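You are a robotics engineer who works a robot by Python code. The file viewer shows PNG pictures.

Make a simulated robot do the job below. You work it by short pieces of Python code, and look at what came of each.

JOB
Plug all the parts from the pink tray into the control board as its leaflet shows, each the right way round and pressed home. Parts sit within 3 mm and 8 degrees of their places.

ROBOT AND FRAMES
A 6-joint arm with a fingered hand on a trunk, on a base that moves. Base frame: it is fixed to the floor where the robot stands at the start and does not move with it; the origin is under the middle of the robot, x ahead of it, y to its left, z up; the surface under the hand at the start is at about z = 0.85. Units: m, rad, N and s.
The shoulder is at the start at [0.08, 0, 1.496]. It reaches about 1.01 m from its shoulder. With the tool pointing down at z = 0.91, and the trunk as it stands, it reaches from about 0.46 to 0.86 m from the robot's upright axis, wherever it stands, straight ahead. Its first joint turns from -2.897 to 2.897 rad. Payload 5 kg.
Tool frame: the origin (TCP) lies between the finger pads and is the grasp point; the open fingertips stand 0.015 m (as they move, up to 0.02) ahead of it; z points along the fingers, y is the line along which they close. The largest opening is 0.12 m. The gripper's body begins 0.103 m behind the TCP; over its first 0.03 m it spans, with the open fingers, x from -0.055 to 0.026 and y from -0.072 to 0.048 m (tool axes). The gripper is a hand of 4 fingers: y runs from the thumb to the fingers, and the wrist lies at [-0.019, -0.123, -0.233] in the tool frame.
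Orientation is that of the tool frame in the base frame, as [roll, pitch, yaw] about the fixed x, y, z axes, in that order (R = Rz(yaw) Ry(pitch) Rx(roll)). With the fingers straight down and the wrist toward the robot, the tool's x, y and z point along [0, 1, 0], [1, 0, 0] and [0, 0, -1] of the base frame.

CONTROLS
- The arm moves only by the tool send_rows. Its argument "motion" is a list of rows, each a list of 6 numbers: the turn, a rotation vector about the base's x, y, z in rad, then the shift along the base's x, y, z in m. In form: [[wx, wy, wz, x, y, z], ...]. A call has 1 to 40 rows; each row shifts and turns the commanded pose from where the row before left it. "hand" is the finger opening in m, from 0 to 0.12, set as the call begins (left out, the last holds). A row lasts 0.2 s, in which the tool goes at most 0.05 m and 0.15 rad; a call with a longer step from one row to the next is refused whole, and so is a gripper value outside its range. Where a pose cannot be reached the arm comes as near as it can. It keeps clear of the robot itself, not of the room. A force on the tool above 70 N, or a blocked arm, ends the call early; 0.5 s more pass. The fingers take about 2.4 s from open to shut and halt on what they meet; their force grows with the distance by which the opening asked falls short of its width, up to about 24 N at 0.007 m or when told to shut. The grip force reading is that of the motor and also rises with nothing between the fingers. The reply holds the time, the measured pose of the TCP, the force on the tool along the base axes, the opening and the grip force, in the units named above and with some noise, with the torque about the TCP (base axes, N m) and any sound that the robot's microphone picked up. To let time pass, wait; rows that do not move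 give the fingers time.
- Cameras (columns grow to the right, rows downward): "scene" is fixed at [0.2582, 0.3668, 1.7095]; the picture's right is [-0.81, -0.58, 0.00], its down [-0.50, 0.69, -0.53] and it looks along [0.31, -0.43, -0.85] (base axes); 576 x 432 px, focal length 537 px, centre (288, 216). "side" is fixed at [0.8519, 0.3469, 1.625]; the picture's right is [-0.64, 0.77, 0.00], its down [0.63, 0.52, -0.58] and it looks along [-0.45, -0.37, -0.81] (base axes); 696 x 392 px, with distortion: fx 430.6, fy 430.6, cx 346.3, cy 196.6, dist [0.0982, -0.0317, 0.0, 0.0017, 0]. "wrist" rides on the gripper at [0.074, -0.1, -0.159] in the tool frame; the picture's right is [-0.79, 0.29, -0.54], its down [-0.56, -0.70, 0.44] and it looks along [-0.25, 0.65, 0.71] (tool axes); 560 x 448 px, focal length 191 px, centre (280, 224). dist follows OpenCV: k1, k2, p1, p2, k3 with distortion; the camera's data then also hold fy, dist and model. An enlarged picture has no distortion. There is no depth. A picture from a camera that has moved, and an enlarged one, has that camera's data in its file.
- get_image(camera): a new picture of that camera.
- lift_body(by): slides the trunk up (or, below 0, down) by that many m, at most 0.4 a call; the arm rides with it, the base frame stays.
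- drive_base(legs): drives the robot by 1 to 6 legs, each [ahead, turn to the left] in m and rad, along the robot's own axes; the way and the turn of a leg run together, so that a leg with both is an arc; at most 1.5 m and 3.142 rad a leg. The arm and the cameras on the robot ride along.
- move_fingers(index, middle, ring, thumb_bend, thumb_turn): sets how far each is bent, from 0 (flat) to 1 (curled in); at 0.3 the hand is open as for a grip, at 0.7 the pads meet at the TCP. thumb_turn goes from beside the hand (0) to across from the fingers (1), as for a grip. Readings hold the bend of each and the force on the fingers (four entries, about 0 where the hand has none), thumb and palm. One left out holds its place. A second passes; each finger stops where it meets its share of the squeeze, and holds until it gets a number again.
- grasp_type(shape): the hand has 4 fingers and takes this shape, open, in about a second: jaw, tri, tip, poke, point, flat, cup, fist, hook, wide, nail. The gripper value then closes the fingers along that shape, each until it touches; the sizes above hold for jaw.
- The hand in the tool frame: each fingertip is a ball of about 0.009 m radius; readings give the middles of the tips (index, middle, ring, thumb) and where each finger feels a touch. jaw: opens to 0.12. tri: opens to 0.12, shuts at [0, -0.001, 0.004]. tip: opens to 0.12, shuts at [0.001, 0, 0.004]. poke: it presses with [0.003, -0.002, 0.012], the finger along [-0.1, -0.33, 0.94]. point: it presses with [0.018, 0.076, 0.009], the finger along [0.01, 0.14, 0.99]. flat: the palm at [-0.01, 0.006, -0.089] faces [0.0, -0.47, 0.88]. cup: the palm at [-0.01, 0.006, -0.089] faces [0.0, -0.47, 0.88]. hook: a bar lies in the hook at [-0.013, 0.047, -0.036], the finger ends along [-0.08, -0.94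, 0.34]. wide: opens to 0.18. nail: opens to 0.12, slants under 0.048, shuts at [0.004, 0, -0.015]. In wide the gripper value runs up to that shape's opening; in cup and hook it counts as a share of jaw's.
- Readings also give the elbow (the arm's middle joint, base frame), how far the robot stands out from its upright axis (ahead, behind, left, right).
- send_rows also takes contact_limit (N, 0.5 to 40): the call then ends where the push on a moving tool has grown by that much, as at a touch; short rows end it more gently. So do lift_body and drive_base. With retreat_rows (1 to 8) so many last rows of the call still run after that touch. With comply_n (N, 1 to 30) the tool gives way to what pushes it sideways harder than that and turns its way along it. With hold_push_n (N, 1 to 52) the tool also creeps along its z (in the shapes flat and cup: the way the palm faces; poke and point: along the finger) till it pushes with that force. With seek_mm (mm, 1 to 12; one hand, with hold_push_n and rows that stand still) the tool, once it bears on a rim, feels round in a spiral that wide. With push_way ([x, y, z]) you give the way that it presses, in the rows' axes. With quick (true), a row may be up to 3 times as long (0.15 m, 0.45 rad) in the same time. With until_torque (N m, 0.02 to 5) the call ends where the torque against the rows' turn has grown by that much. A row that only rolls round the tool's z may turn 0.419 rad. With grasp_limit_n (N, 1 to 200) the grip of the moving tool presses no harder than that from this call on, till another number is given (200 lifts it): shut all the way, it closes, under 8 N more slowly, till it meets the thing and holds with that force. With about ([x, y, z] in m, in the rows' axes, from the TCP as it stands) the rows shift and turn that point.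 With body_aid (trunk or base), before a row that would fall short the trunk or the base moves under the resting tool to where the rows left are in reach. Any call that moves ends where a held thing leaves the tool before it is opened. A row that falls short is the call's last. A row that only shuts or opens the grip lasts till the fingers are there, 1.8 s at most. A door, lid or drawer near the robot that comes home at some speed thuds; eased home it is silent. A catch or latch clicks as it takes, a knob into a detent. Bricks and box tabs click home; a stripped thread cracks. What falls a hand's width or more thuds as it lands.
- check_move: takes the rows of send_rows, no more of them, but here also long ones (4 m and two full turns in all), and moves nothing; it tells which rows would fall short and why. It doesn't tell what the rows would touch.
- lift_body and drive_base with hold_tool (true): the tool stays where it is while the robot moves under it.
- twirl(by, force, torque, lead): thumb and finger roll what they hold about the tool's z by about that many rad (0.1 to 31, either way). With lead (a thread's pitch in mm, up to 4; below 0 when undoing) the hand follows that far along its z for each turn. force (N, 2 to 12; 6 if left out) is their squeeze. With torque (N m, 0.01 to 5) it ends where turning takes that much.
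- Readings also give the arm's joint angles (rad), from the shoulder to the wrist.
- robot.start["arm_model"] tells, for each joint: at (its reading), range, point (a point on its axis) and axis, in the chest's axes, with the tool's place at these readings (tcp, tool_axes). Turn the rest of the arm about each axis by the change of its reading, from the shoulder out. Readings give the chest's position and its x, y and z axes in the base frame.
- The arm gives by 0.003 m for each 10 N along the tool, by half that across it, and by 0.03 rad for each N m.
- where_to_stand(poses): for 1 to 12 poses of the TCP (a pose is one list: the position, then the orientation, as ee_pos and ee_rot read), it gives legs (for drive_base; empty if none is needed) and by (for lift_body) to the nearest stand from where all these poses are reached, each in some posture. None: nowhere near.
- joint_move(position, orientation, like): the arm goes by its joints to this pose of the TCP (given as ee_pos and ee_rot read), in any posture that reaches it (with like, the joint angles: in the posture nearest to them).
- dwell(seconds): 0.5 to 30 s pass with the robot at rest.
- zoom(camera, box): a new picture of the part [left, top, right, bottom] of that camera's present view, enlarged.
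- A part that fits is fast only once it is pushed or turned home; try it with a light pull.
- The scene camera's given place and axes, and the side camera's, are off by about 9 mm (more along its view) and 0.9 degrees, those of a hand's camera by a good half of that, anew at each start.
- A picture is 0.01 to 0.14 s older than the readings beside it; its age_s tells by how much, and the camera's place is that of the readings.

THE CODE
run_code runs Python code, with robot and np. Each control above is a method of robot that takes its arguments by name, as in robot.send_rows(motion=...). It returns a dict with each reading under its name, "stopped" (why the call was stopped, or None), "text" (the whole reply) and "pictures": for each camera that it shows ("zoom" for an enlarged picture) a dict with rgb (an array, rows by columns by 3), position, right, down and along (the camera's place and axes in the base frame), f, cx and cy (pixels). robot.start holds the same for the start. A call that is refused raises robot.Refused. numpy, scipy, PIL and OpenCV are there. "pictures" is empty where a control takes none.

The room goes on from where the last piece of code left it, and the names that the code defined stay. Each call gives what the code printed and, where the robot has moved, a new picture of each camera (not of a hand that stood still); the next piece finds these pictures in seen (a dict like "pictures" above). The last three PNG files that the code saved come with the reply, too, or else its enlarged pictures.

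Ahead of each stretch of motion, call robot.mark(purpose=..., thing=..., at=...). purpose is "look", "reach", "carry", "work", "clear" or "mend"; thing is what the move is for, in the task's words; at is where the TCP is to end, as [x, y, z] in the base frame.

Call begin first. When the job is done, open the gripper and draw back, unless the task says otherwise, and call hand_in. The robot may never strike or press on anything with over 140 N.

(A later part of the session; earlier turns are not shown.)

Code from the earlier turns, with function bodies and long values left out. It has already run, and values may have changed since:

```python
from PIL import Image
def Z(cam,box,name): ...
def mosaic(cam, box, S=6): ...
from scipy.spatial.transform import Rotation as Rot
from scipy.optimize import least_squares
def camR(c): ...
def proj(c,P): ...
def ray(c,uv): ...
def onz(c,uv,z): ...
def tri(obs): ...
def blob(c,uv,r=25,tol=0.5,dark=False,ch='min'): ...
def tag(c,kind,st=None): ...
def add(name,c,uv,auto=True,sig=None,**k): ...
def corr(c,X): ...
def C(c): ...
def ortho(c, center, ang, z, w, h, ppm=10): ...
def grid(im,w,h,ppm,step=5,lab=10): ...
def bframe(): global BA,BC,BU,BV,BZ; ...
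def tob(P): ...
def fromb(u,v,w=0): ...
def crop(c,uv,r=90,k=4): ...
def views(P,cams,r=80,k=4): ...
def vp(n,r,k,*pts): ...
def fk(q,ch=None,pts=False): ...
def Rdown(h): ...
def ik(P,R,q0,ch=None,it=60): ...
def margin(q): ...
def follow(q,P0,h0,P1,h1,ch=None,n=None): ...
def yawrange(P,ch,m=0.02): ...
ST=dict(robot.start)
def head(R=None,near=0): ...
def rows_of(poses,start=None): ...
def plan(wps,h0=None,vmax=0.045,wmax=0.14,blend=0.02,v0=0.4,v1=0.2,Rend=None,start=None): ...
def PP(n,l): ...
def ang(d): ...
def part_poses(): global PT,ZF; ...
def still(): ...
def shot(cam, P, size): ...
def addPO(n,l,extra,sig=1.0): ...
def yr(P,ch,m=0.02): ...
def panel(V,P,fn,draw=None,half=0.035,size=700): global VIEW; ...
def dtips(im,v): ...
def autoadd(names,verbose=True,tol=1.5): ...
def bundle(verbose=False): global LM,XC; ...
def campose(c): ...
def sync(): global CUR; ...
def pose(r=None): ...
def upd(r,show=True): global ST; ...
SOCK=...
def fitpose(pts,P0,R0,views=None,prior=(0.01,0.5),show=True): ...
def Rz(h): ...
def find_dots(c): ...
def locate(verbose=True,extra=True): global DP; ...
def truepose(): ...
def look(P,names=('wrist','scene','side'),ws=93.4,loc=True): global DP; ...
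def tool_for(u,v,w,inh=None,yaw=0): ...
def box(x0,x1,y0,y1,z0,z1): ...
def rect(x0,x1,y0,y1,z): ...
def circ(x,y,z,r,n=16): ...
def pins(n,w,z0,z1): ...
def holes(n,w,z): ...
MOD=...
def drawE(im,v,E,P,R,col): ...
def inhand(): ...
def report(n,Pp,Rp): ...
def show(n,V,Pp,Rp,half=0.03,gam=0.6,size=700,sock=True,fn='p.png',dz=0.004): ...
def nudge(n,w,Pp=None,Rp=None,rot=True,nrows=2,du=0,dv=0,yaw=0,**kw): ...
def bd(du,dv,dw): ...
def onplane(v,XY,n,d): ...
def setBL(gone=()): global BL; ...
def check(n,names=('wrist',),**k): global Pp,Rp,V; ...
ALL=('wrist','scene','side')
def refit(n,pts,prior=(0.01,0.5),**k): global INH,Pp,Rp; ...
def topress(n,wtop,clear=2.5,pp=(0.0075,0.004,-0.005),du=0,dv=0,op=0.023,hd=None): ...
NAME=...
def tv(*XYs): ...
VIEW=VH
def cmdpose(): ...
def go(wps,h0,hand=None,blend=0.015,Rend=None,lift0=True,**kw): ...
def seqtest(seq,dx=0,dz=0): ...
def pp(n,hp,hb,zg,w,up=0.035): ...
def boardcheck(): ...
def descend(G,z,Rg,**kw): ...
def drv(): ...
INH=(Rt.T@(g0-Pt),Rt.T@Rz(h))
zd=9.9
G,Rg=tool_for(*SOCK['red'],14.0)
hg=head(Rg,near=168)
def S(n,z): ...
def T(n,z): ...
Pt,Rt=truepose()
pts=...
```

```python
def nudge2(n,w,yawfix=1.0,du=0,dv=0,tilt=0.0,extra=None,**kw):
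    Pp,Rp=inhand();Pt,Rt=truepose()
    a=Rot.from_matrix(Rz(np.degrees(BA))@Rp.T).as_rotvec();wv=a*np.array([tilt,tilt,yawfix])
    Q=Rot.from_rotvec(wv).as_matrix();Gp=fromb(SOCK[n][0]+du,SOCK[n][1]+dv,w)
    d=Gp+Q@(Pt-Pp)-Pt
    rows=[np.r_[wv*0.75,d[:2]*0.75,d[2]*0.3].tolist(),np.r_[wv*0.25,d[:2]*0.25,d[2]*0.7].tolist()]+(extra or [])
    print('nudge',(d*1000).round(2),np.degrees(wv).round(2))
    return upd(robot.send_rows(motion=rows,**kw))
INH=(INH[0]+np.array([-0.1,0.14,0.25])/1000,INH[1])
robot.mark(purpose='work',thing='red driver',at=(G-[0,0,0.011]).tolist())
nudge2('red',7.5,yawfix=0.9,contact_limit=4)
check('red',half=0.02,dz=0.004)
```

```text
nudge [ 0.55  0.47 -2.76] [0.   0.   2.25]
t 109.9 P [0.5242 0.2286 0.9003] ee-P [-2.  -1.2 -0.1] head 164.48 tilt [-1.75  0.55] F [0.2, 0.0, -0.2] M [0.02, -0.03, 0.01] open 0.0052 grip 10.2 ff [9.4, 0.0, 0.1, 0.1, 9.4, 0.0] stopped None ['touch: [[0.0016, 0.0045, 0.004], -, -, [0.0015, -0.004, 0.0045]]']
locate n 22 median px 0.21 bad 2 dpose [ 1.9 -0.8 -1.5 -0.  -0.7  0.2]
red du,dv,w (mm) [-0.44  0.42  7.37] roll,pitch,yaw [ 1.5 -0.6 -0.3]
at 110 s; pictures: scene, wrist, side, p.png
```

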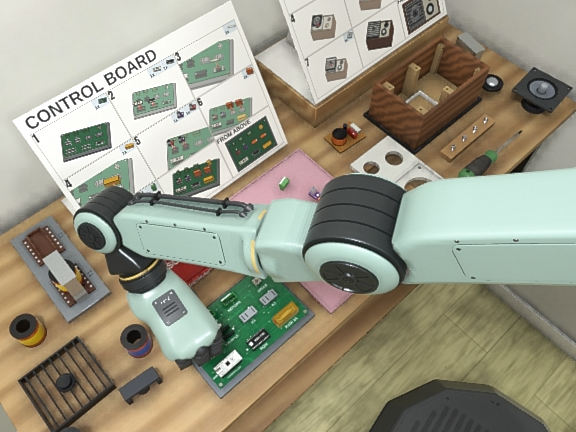

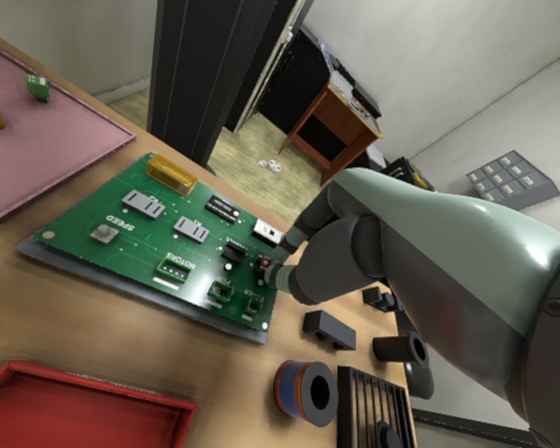

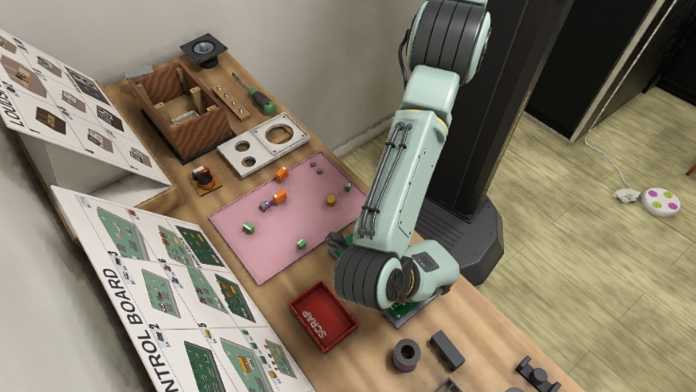

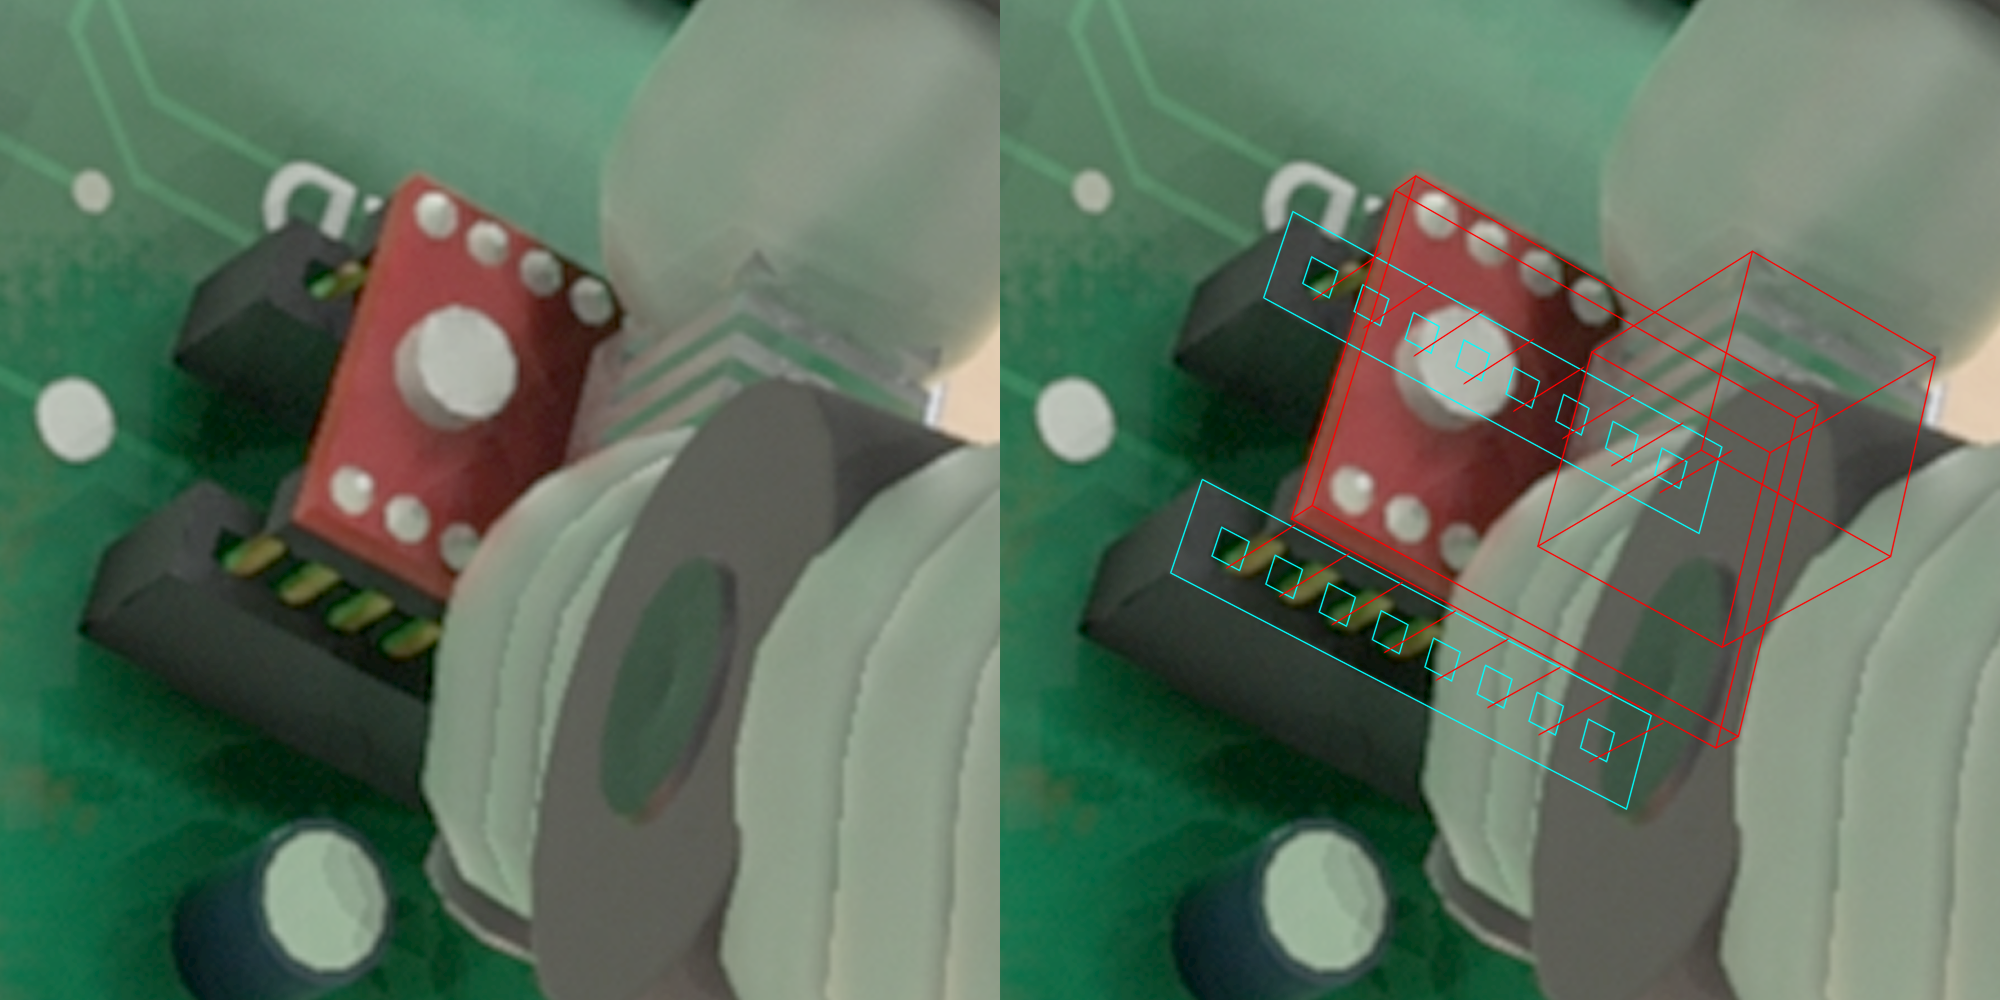

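```python
rows=[bd(0.4,-0.4,-1.0),bd(0,0,-2),bd(0,0,-2),bd(0,0,-1.5),bd(0,0,-1.5),bd(0,0,-1.5)]
print(robot.check_move(motion=rows)['text'].split('\n')[0])
upd(robot.send_rows(motion=rows,contact_limit=17,grasp_limit_n=14))
check('red',half=0.02,dz=0.006)
```

```text
every row is in reach
t 111.5 P [0.5225 0.2275 0.8949] ee-P [-0.7 -0.4  1.1] head 164.37 tilt [-1.8   0.59] F [-0.7, -0.2, 9.8] M [0.03, 0.0, -0.03] open 0.0042 grip 14.3 ff [14.9, 0.0, 0.0, 0.0, 14.3, 0.0] stopped None ['touch: [[0.0022, 0.0054, 0.0044], -, -, [0.0005, -0.0042, 0.004]]', 'heard: snap']
locate n 22 median px 0.22 bad 3 dpose [ 3.2 -0.8 -0.7  1.4 -0.2  0.2]
red du,dv,w (mm) [0.03 0.27 1.9 ] roll,pitch,yaw [ 1.4 -0.5 -0.3]
at 111 s; pictures: scene, wrist, side, p.png
```

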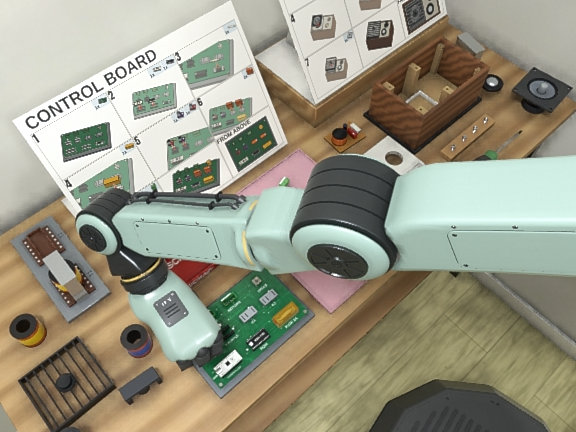

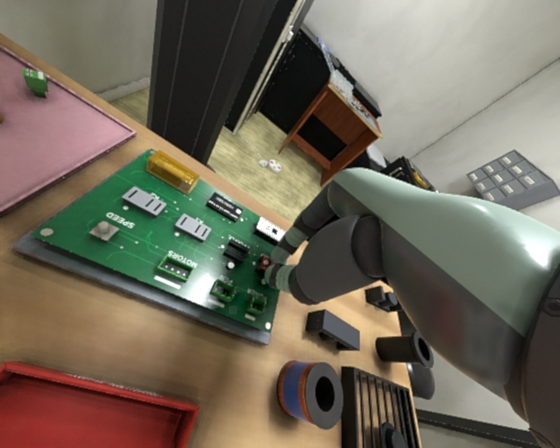

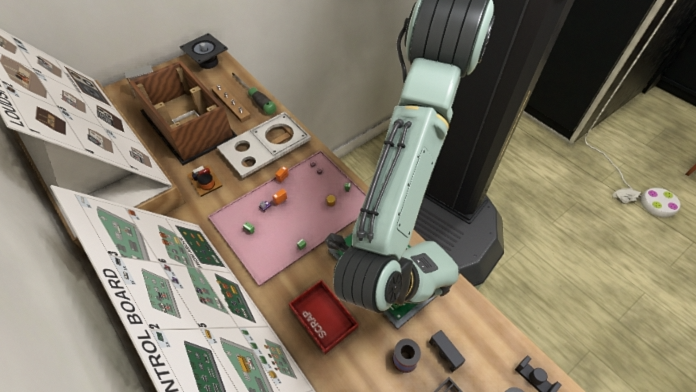

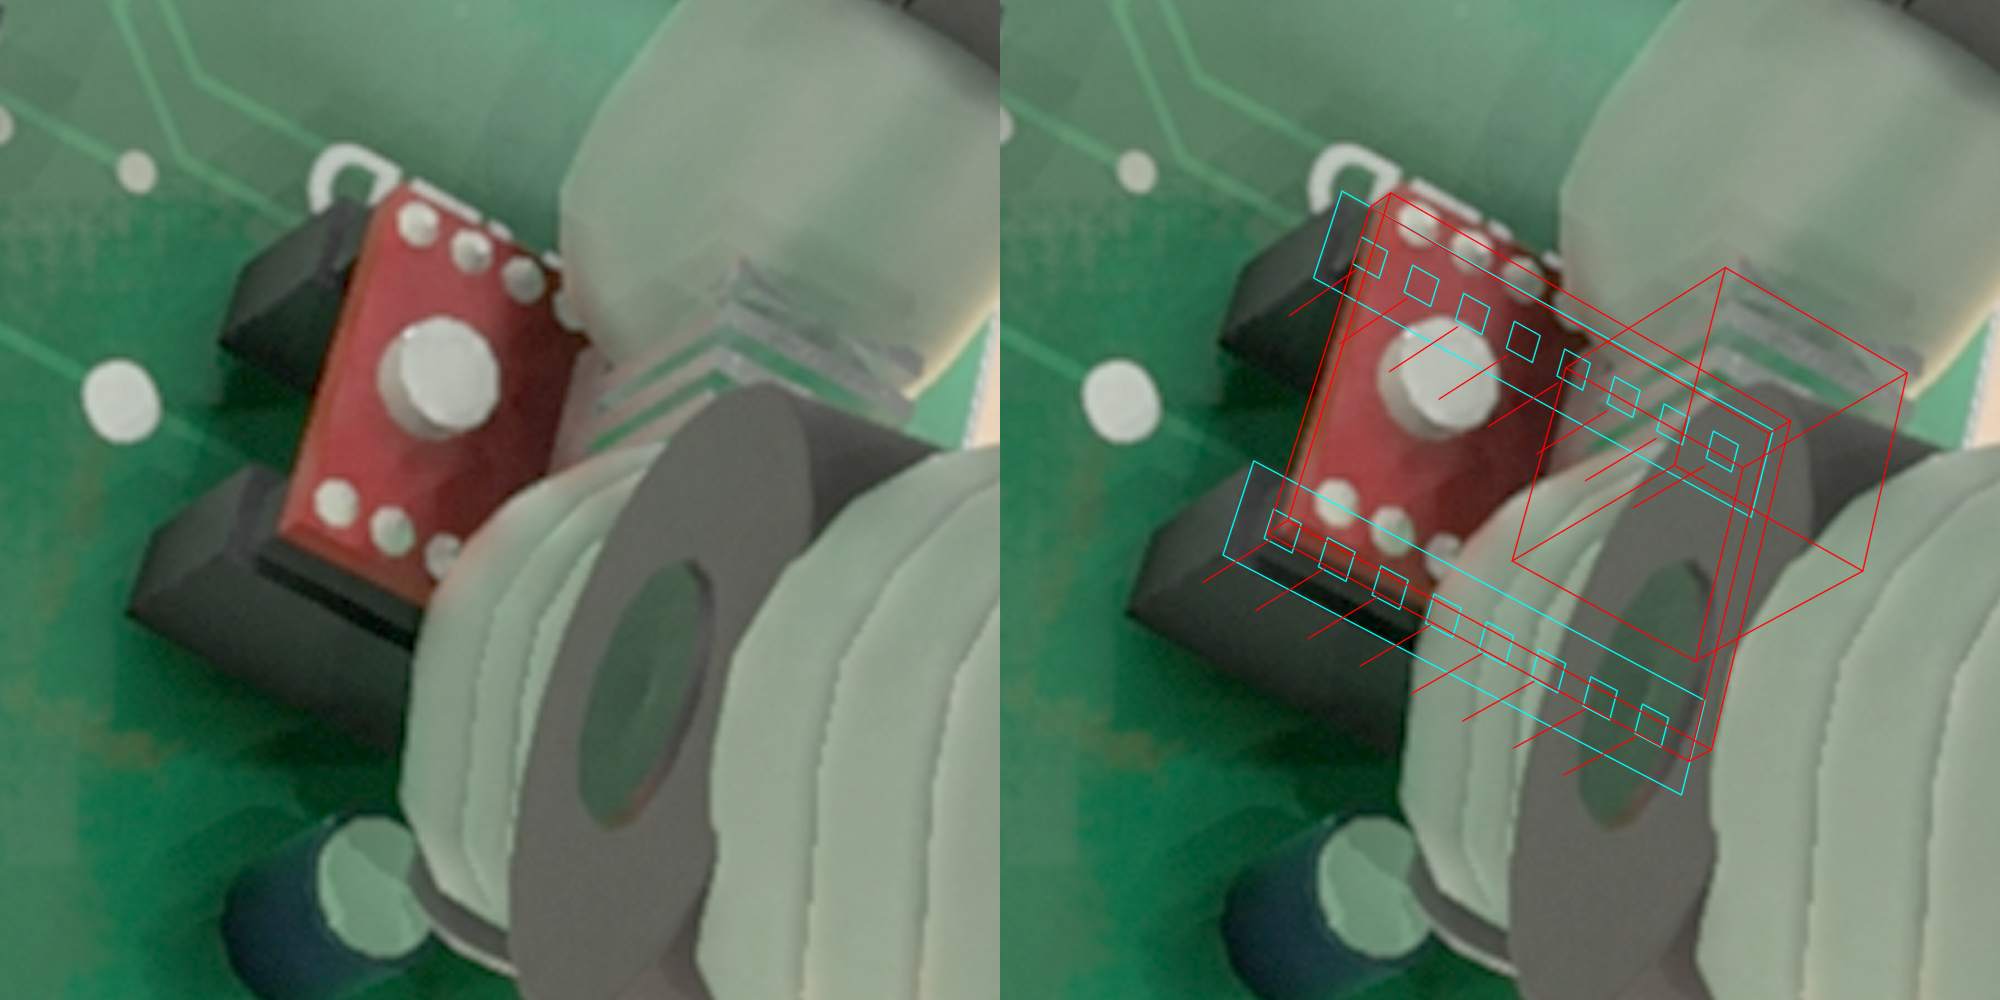

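```python
def release(n,op,up=2.5,z=0.035):
    Pt,Rt=truepose()
    robot.mark(purpose='clear',thing=NAME[n],at=(Pt+[0,0,z]).tolist())
    upd(robot.send_rows(motion=[bd(0,0,up*0.6),bd(0,0,up*0.4),[0]*6],hand=op))
g,h=PT['pur'];g0=np.r_[g[:2],ZF]
hg=h-270-5.0;Rg=Rdown(hg)
G=g0+Rz(h)@np.array([-0.0035,0,0])-Rg@np.array([0.0012,-0.0002,0]);G[2]=0.8752
print(G,hg)
Pt,Rt=truepose()
wps=[(np.r_[Pt[:2],0.924],163),(G+[0,0.02,0.06],hg+12),(G+[0,0,0.028],hg)]
t=robot.check_move(motion=rows_of(plan(wps,h0=164,blend=0.02)))['text'].split('\n')[0];print(t)
if 'every row' in t:
    release('red',0.018)
    DP=np.zeros(6)
    robot.mark(purpose='reach',thing='purple driver',at=G.tolist())
    go(wps,164,blend=0.02)
    setBL(gone=['romdot','red'])
    Pp=g0;Rp=Rz(h)
    V=look(g0+[0,0,0.012],ALL);Pt,Rt=truepose();print(Pt-G);show('pur',V,Pp,Rp,half=0.035,size=660,sock=False,dz=0.02)
```

```text
[ 0.56   -0.1345  0.8752] -98.01680429991944
every row is in reach
t 112.5 P [0.5227 0.227  0.8943] ee-P [-1.5 -0.   1. ] head 164.35 tilt [-1.71  0.55] F [0.4, 0.7, 0.3] M [-0.03, -0.03, 0.03] open 0.0143 grip 0.1 ff [0.0, 0.0, 0.1, 0.1, 0.0, 0.0] stopped None []
36 rows every row is in reach
t 120.1 P [ 0.5579 -0.1343  0.9026] ee-P [-0.9 -0.2  1.3] head -98.01 tilt [-0.  -0.2] F [-0.8, 0.2, -0.2] M [0.03, 0.0, -0.01] open 0.0183 grip 0.1 ff [0.0, 0.1, 0.0, 0.1, 0.0, 0.0] stopped None []
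locate: too few 0
[-0.0021  0.0002  0.0274]
at 120 s; pictures: scene, wrist, side, p.png
```

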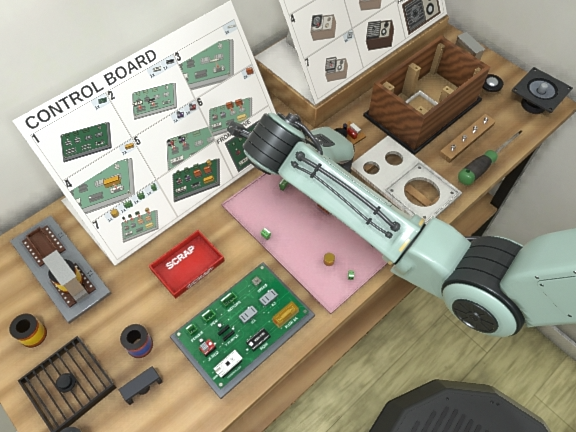

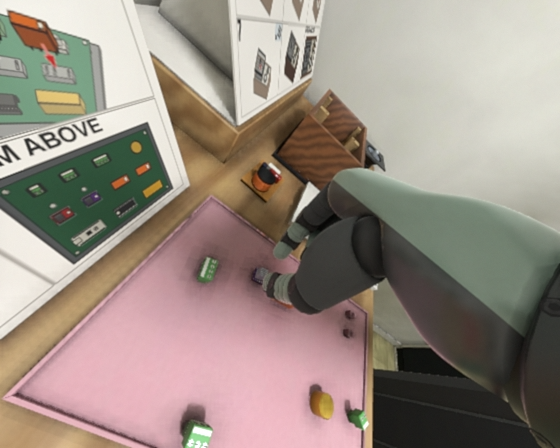

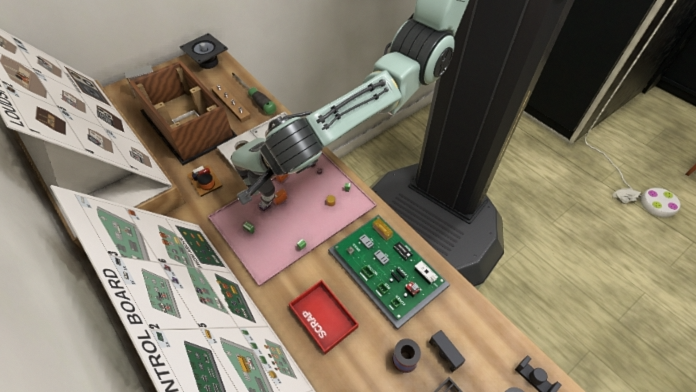

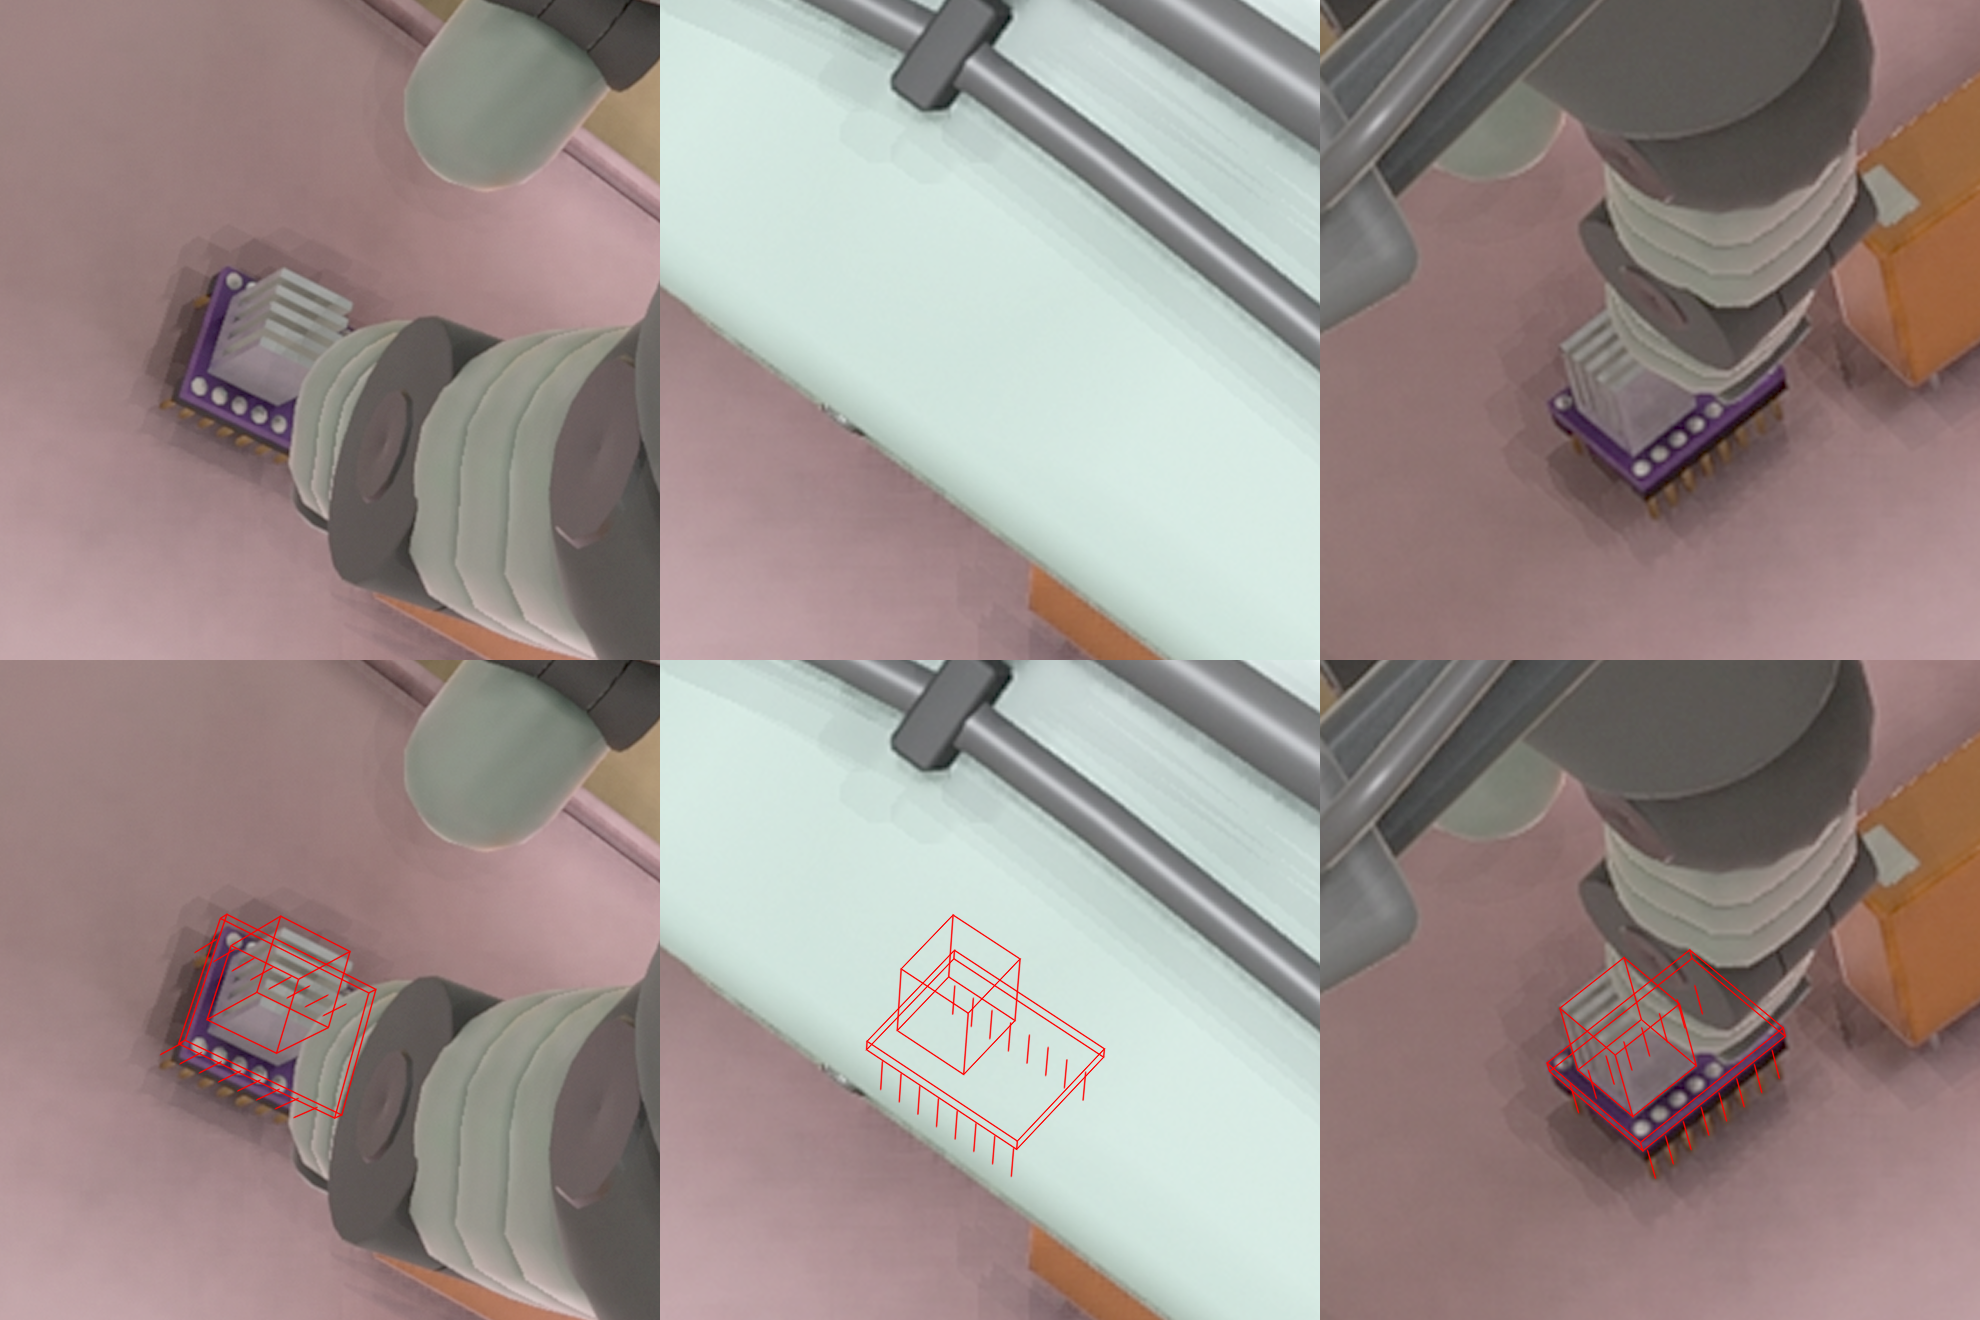

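```python
def plug(n):
    a=n*5.08/2
    return box(-a,a,-6.25,6.25,8,20)+box(-a,a,-4,4,0,8)
for n,k in (('p2',2),('p3',3),('p4',4)): MOD[n]=plug(k)
MOD['knob']=circ(0,0,15.5,10,32)+circ(0,0,0,10,32)
VP=list(VIEW)
outs=[];VW=[]
for n in ('p4','p3','knob'):
    g_,h_=PT[n];P_=np.r_[g_[:2],ZF]
    V_=look(P_+[0,0,0.01],('wrist',),loc=False)
    show(n,V_,P_,Rz(h_),half=0.02,size=660,sock=False,dz=0.01,fn='p.png');a=np.array(Image.open('p.png'));outs.append(np.vstack([a[:,:660],a[:,660:]]));VW.append(VIEW[0])
Image.fromarray(np.hstack(outs)).save('p.png')
```

```text
at 120 s; pictures: p.png
```

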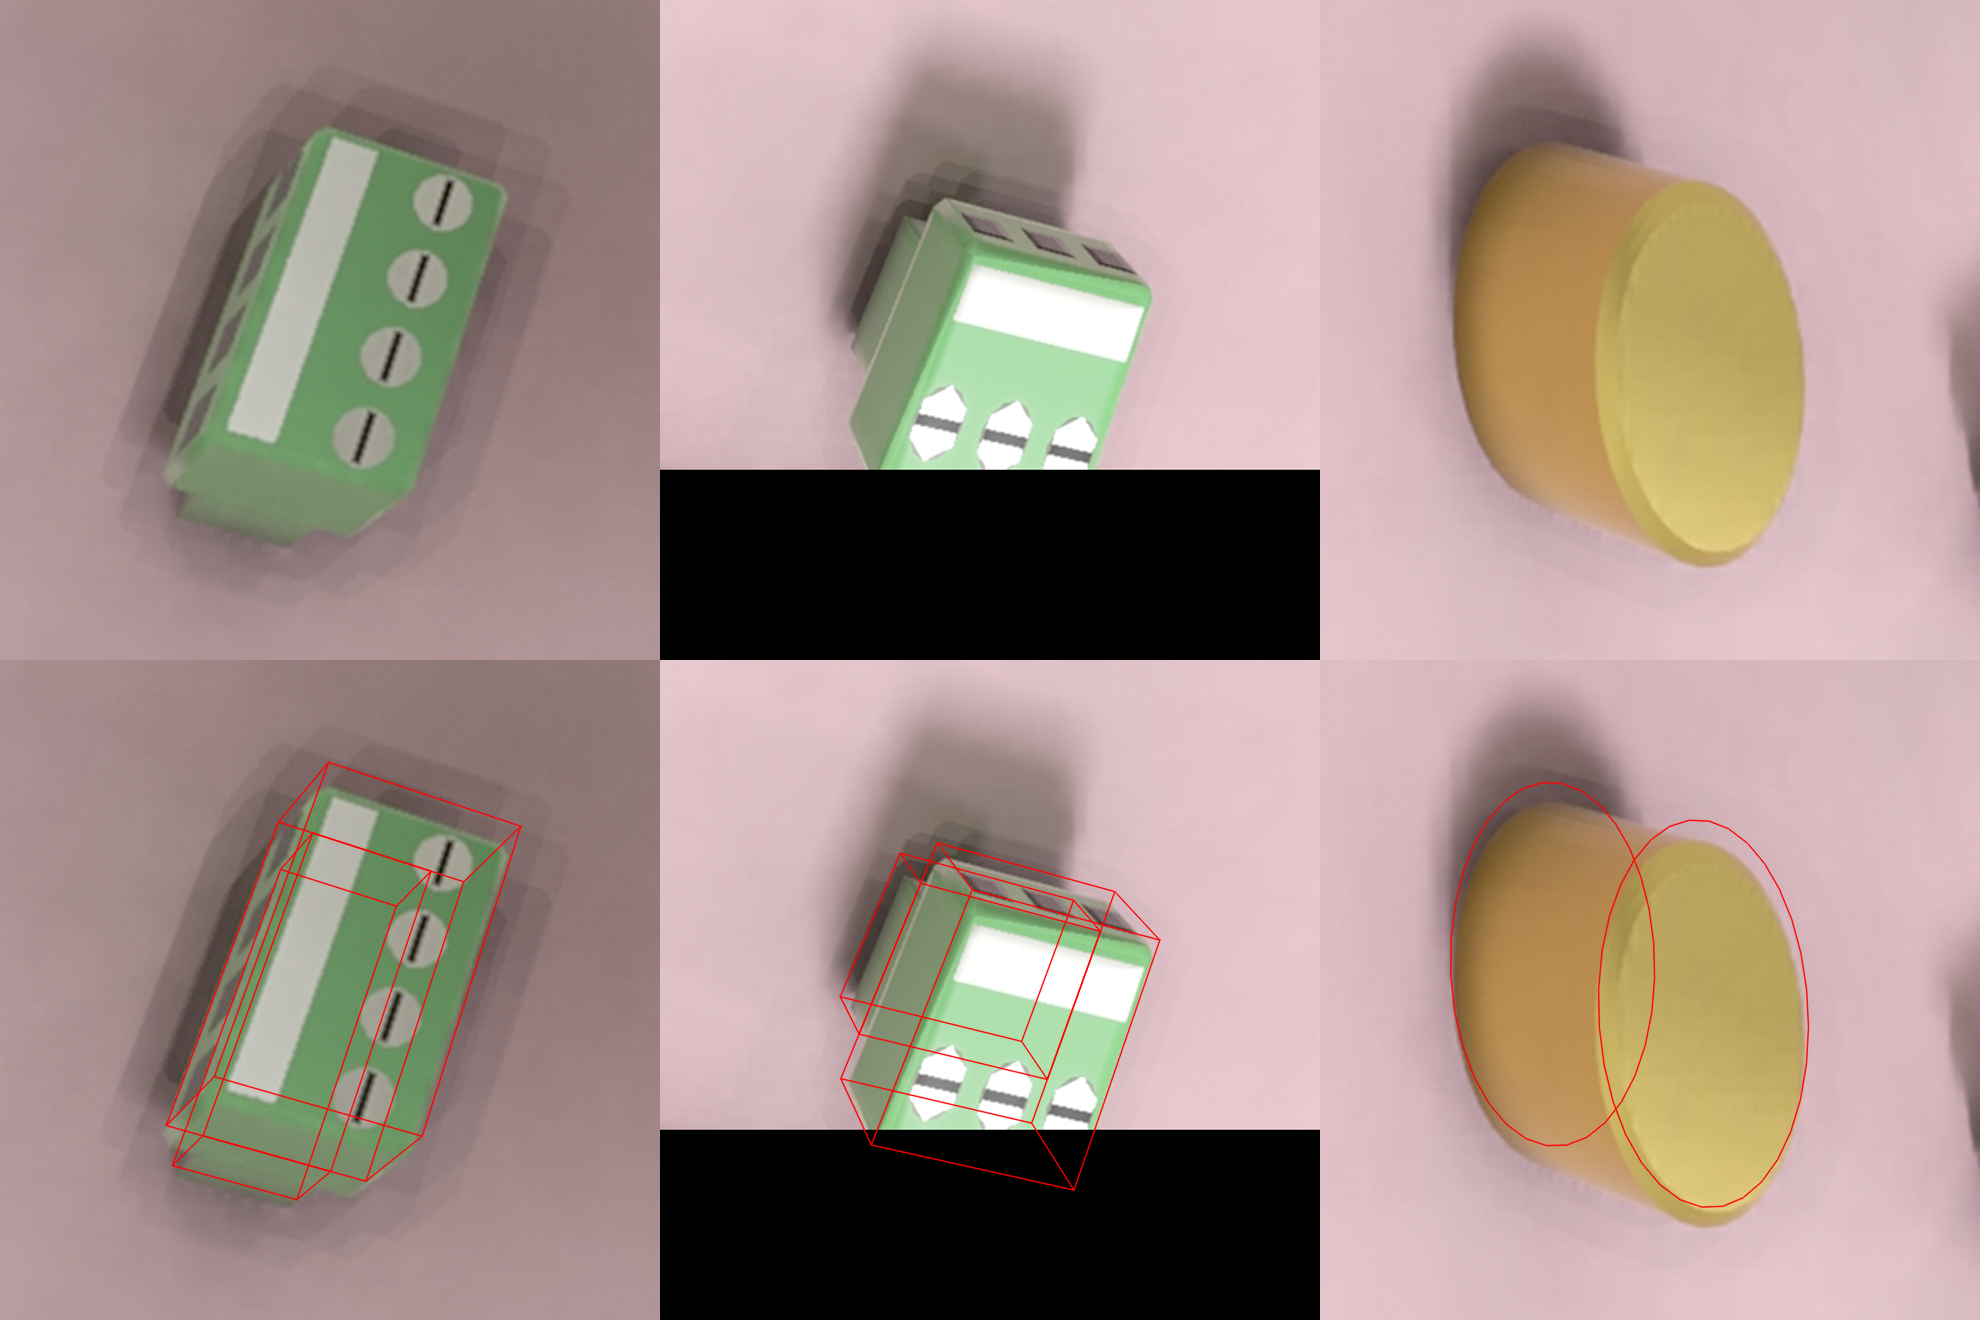

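```python
def W_(n,m): return np.r_[PT[n][0][:2],ZF]+Rz(PT[n][1])@np.array(m)/1000
def dpfit(obs):
    global DP
    def res(x):
        r=[]
        for v,p,w in obs:
            c=dict(v['src']);c['dpose']=x;cc=C(c);u=(proj(cc,p)-v['u'])*v['k']+v['size']/2
            r+=list((u-[w[0]%v['size'],w[1]])/2.0)
        return np.r_[r,x/np.array([0.002]*3+[0.001]*3)]
    s=least_squares(res,np.zeros(6),x_scale=1e-3);DP=s.x;print('dpfit',(DP*1000).round(2),(s.fun[:-6]*2).round(0).astype(int).tolist())
obs=[(VP[0],W_('pur',m),w) for m,w in [((-8.89,-6.35,zd),(199,386)),((-3.81,-6.35,zd),(239,405)),((1.27,-6.35,zd),(278,424)),((-8.89,6.35,zd),(234,281)),((-8.5,4.5,21.2),(283,267))]]
obs+=[(VW[0],W_('p4',(0,0,20)),(363,306)),(VW[1],W_('p3',(0,6.25,20)),(1061,268)),(VW[2],W_('knob',(0,0,15.5)),(1700,374))]
dpfit(obs);Pt,Rt=truepose();print(Pt-G)
descend(G,G[2]+0.0003,Rg,hand=0.015,contact_limit=4)
V=look(g0+[0,0,0.012],('wrist','side'));Pt,Rt=truepose();print((Rg.T@(Pt-G)*1000).round(2),ST['fingertips'])
show('pur',V,g0,Rz(h),half=0.025,size=800,sock=False,dz=0.014)
```

```text
dpfit [ 1.39 -2.41  2.48  0.29 -1.13  0.65] [-1, -1, -1, -1, -1, -1, -2, -1, -5, 1, 7, -1, -2, 4, 1, -2]
[-0.0018 -0.001   0.0281]
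t 121.6 P [ 0.5614 -0.1345  0.8747] ee-P [-2.7 -0.9  0.9] head -97.89 tilt [ 0.07 -0.13] F [-0.4, -0.4, -0.1] M [-0.01, 0.02, -0.01] open 0.0151 grip 0.0 ff [0.1, 0.0, 0.0, 0.1, 0.0, 0.1] stopped None []
locate: too few 0
[ 1.37 -0.16  0.49] [[0.0026, 0.0158, 0.0044], [-0.0116, -0.0046, -0.0553], [-0.0333, -0.0075, -0.0652], [0.0, -0.018, 0.0026]]
at 122 s; pictures: scene, wrist, side, p.png
```

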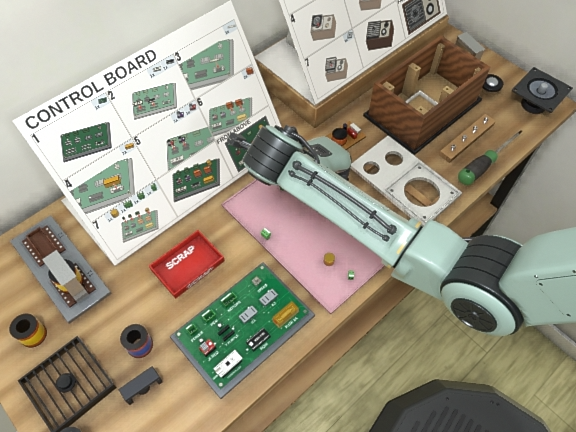

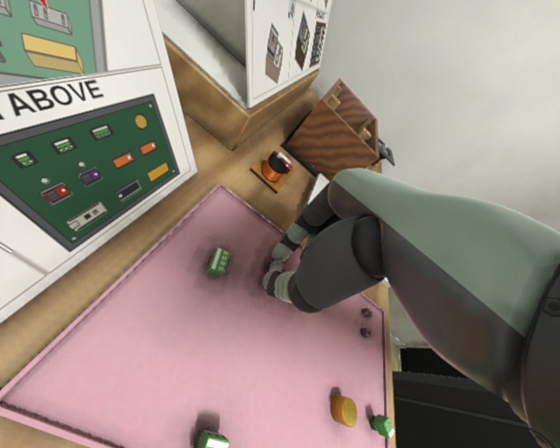

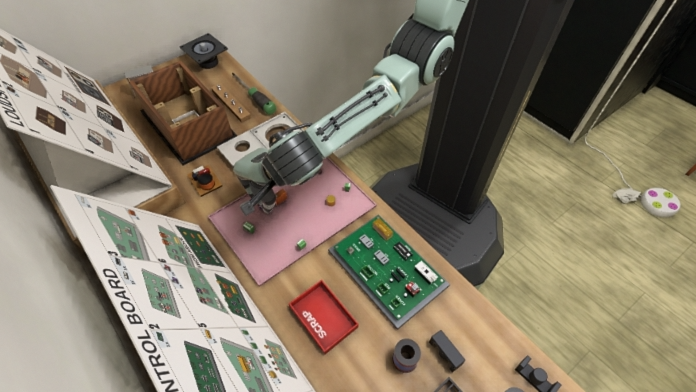

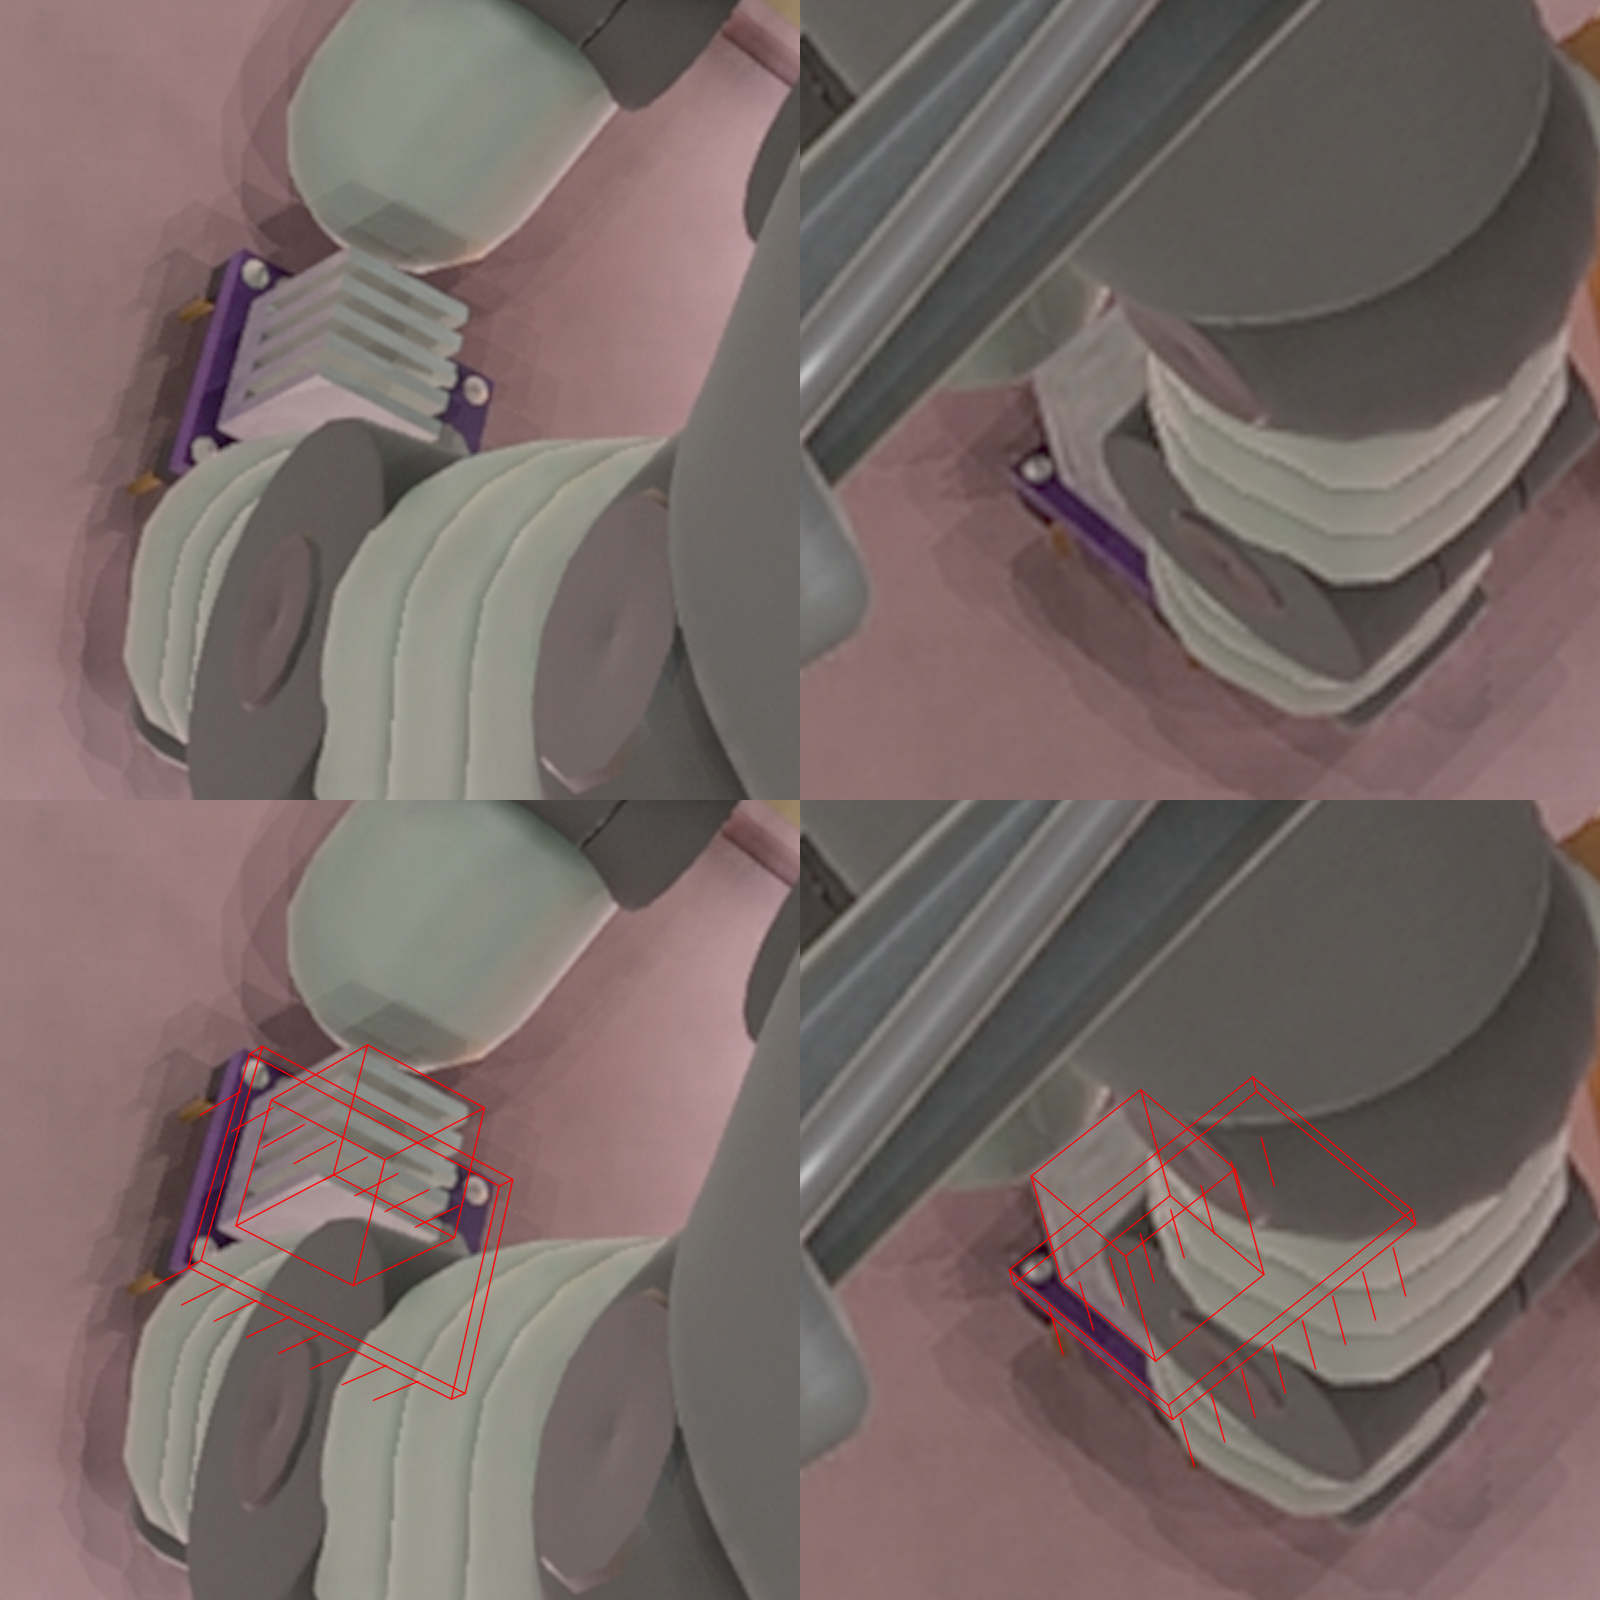

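```python
obs=[(VIEW[0],W_('pur',m),w) for m,w in [((-8.89,6.35,zd),(256,272)),((8.89,6.35,zd),(477,390)),((-8.89,-6.35,zd),(203,450)),((-8.5,4.5,21.2),(349,249)),((-8.89,-6.35,0),(130,493)),((-8.89,6.35,0),(181,317))]]
dpfit(obs);Pt,Rt=truepose();e=Rg.T@(Pt-G)*1000;print(e.round(2))
if np.abs(e).max()<1.2:
    upd(robot.send_rows(motion=[[0]*6]*4,hand=0.0,grasp_limit_n=10))
    print(ST['fingertips'])
    INH=(Rt.T@(g0-Pt),Rt.T@Rz(h));print(INH[0]*1000)
    check('pur',('wrist','side'),half=0.025,sock=False,dz=0.012)
```

```text
dpfit [ 0.2   0.23  0.11 -1.02 -0.41  0.63] [0, 1, 0, 0, 2, 1, -2, -2, -1, -2, 0, 1]
[ 0.41  0.39 -0.13]
t 123.5 P [ 0.5613 -0.1345  0.8749] ee-P [-2.7 -1.   0.9] head -97.90 tilt [ 0.07 -0.14] F [0.5, -0.1, -0.3] M [-0.01, 0.0, 0.02] open 0.0037 grip 9.8 ff [9.4, 0.0, 0.0, 0.0, 9.3, 0.0] stopped None ['mean force: [-0.1, -0.13, 0.01]', 'touch: [[0.0005, 0.0045, 0.0052], -, -, [0.0005, -0.0044, 0.0042]]']
[[0.0014, 0.0098, 0.0055], [-0.011, -0.004, -0.0675], [-0.0332, -0.0066, -0.0757], [-0.0006, -0.0117, 0.0033]]
[-2.7252 -0.3328 22.1514]
locate: too few 0
pur du,dv,w (mm) [303.49 107.97 -18.54] roll,pitch,yaw [  0.    0.  -81.5]
at 124 s; pictures: scene, wrist, side, p.png
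```

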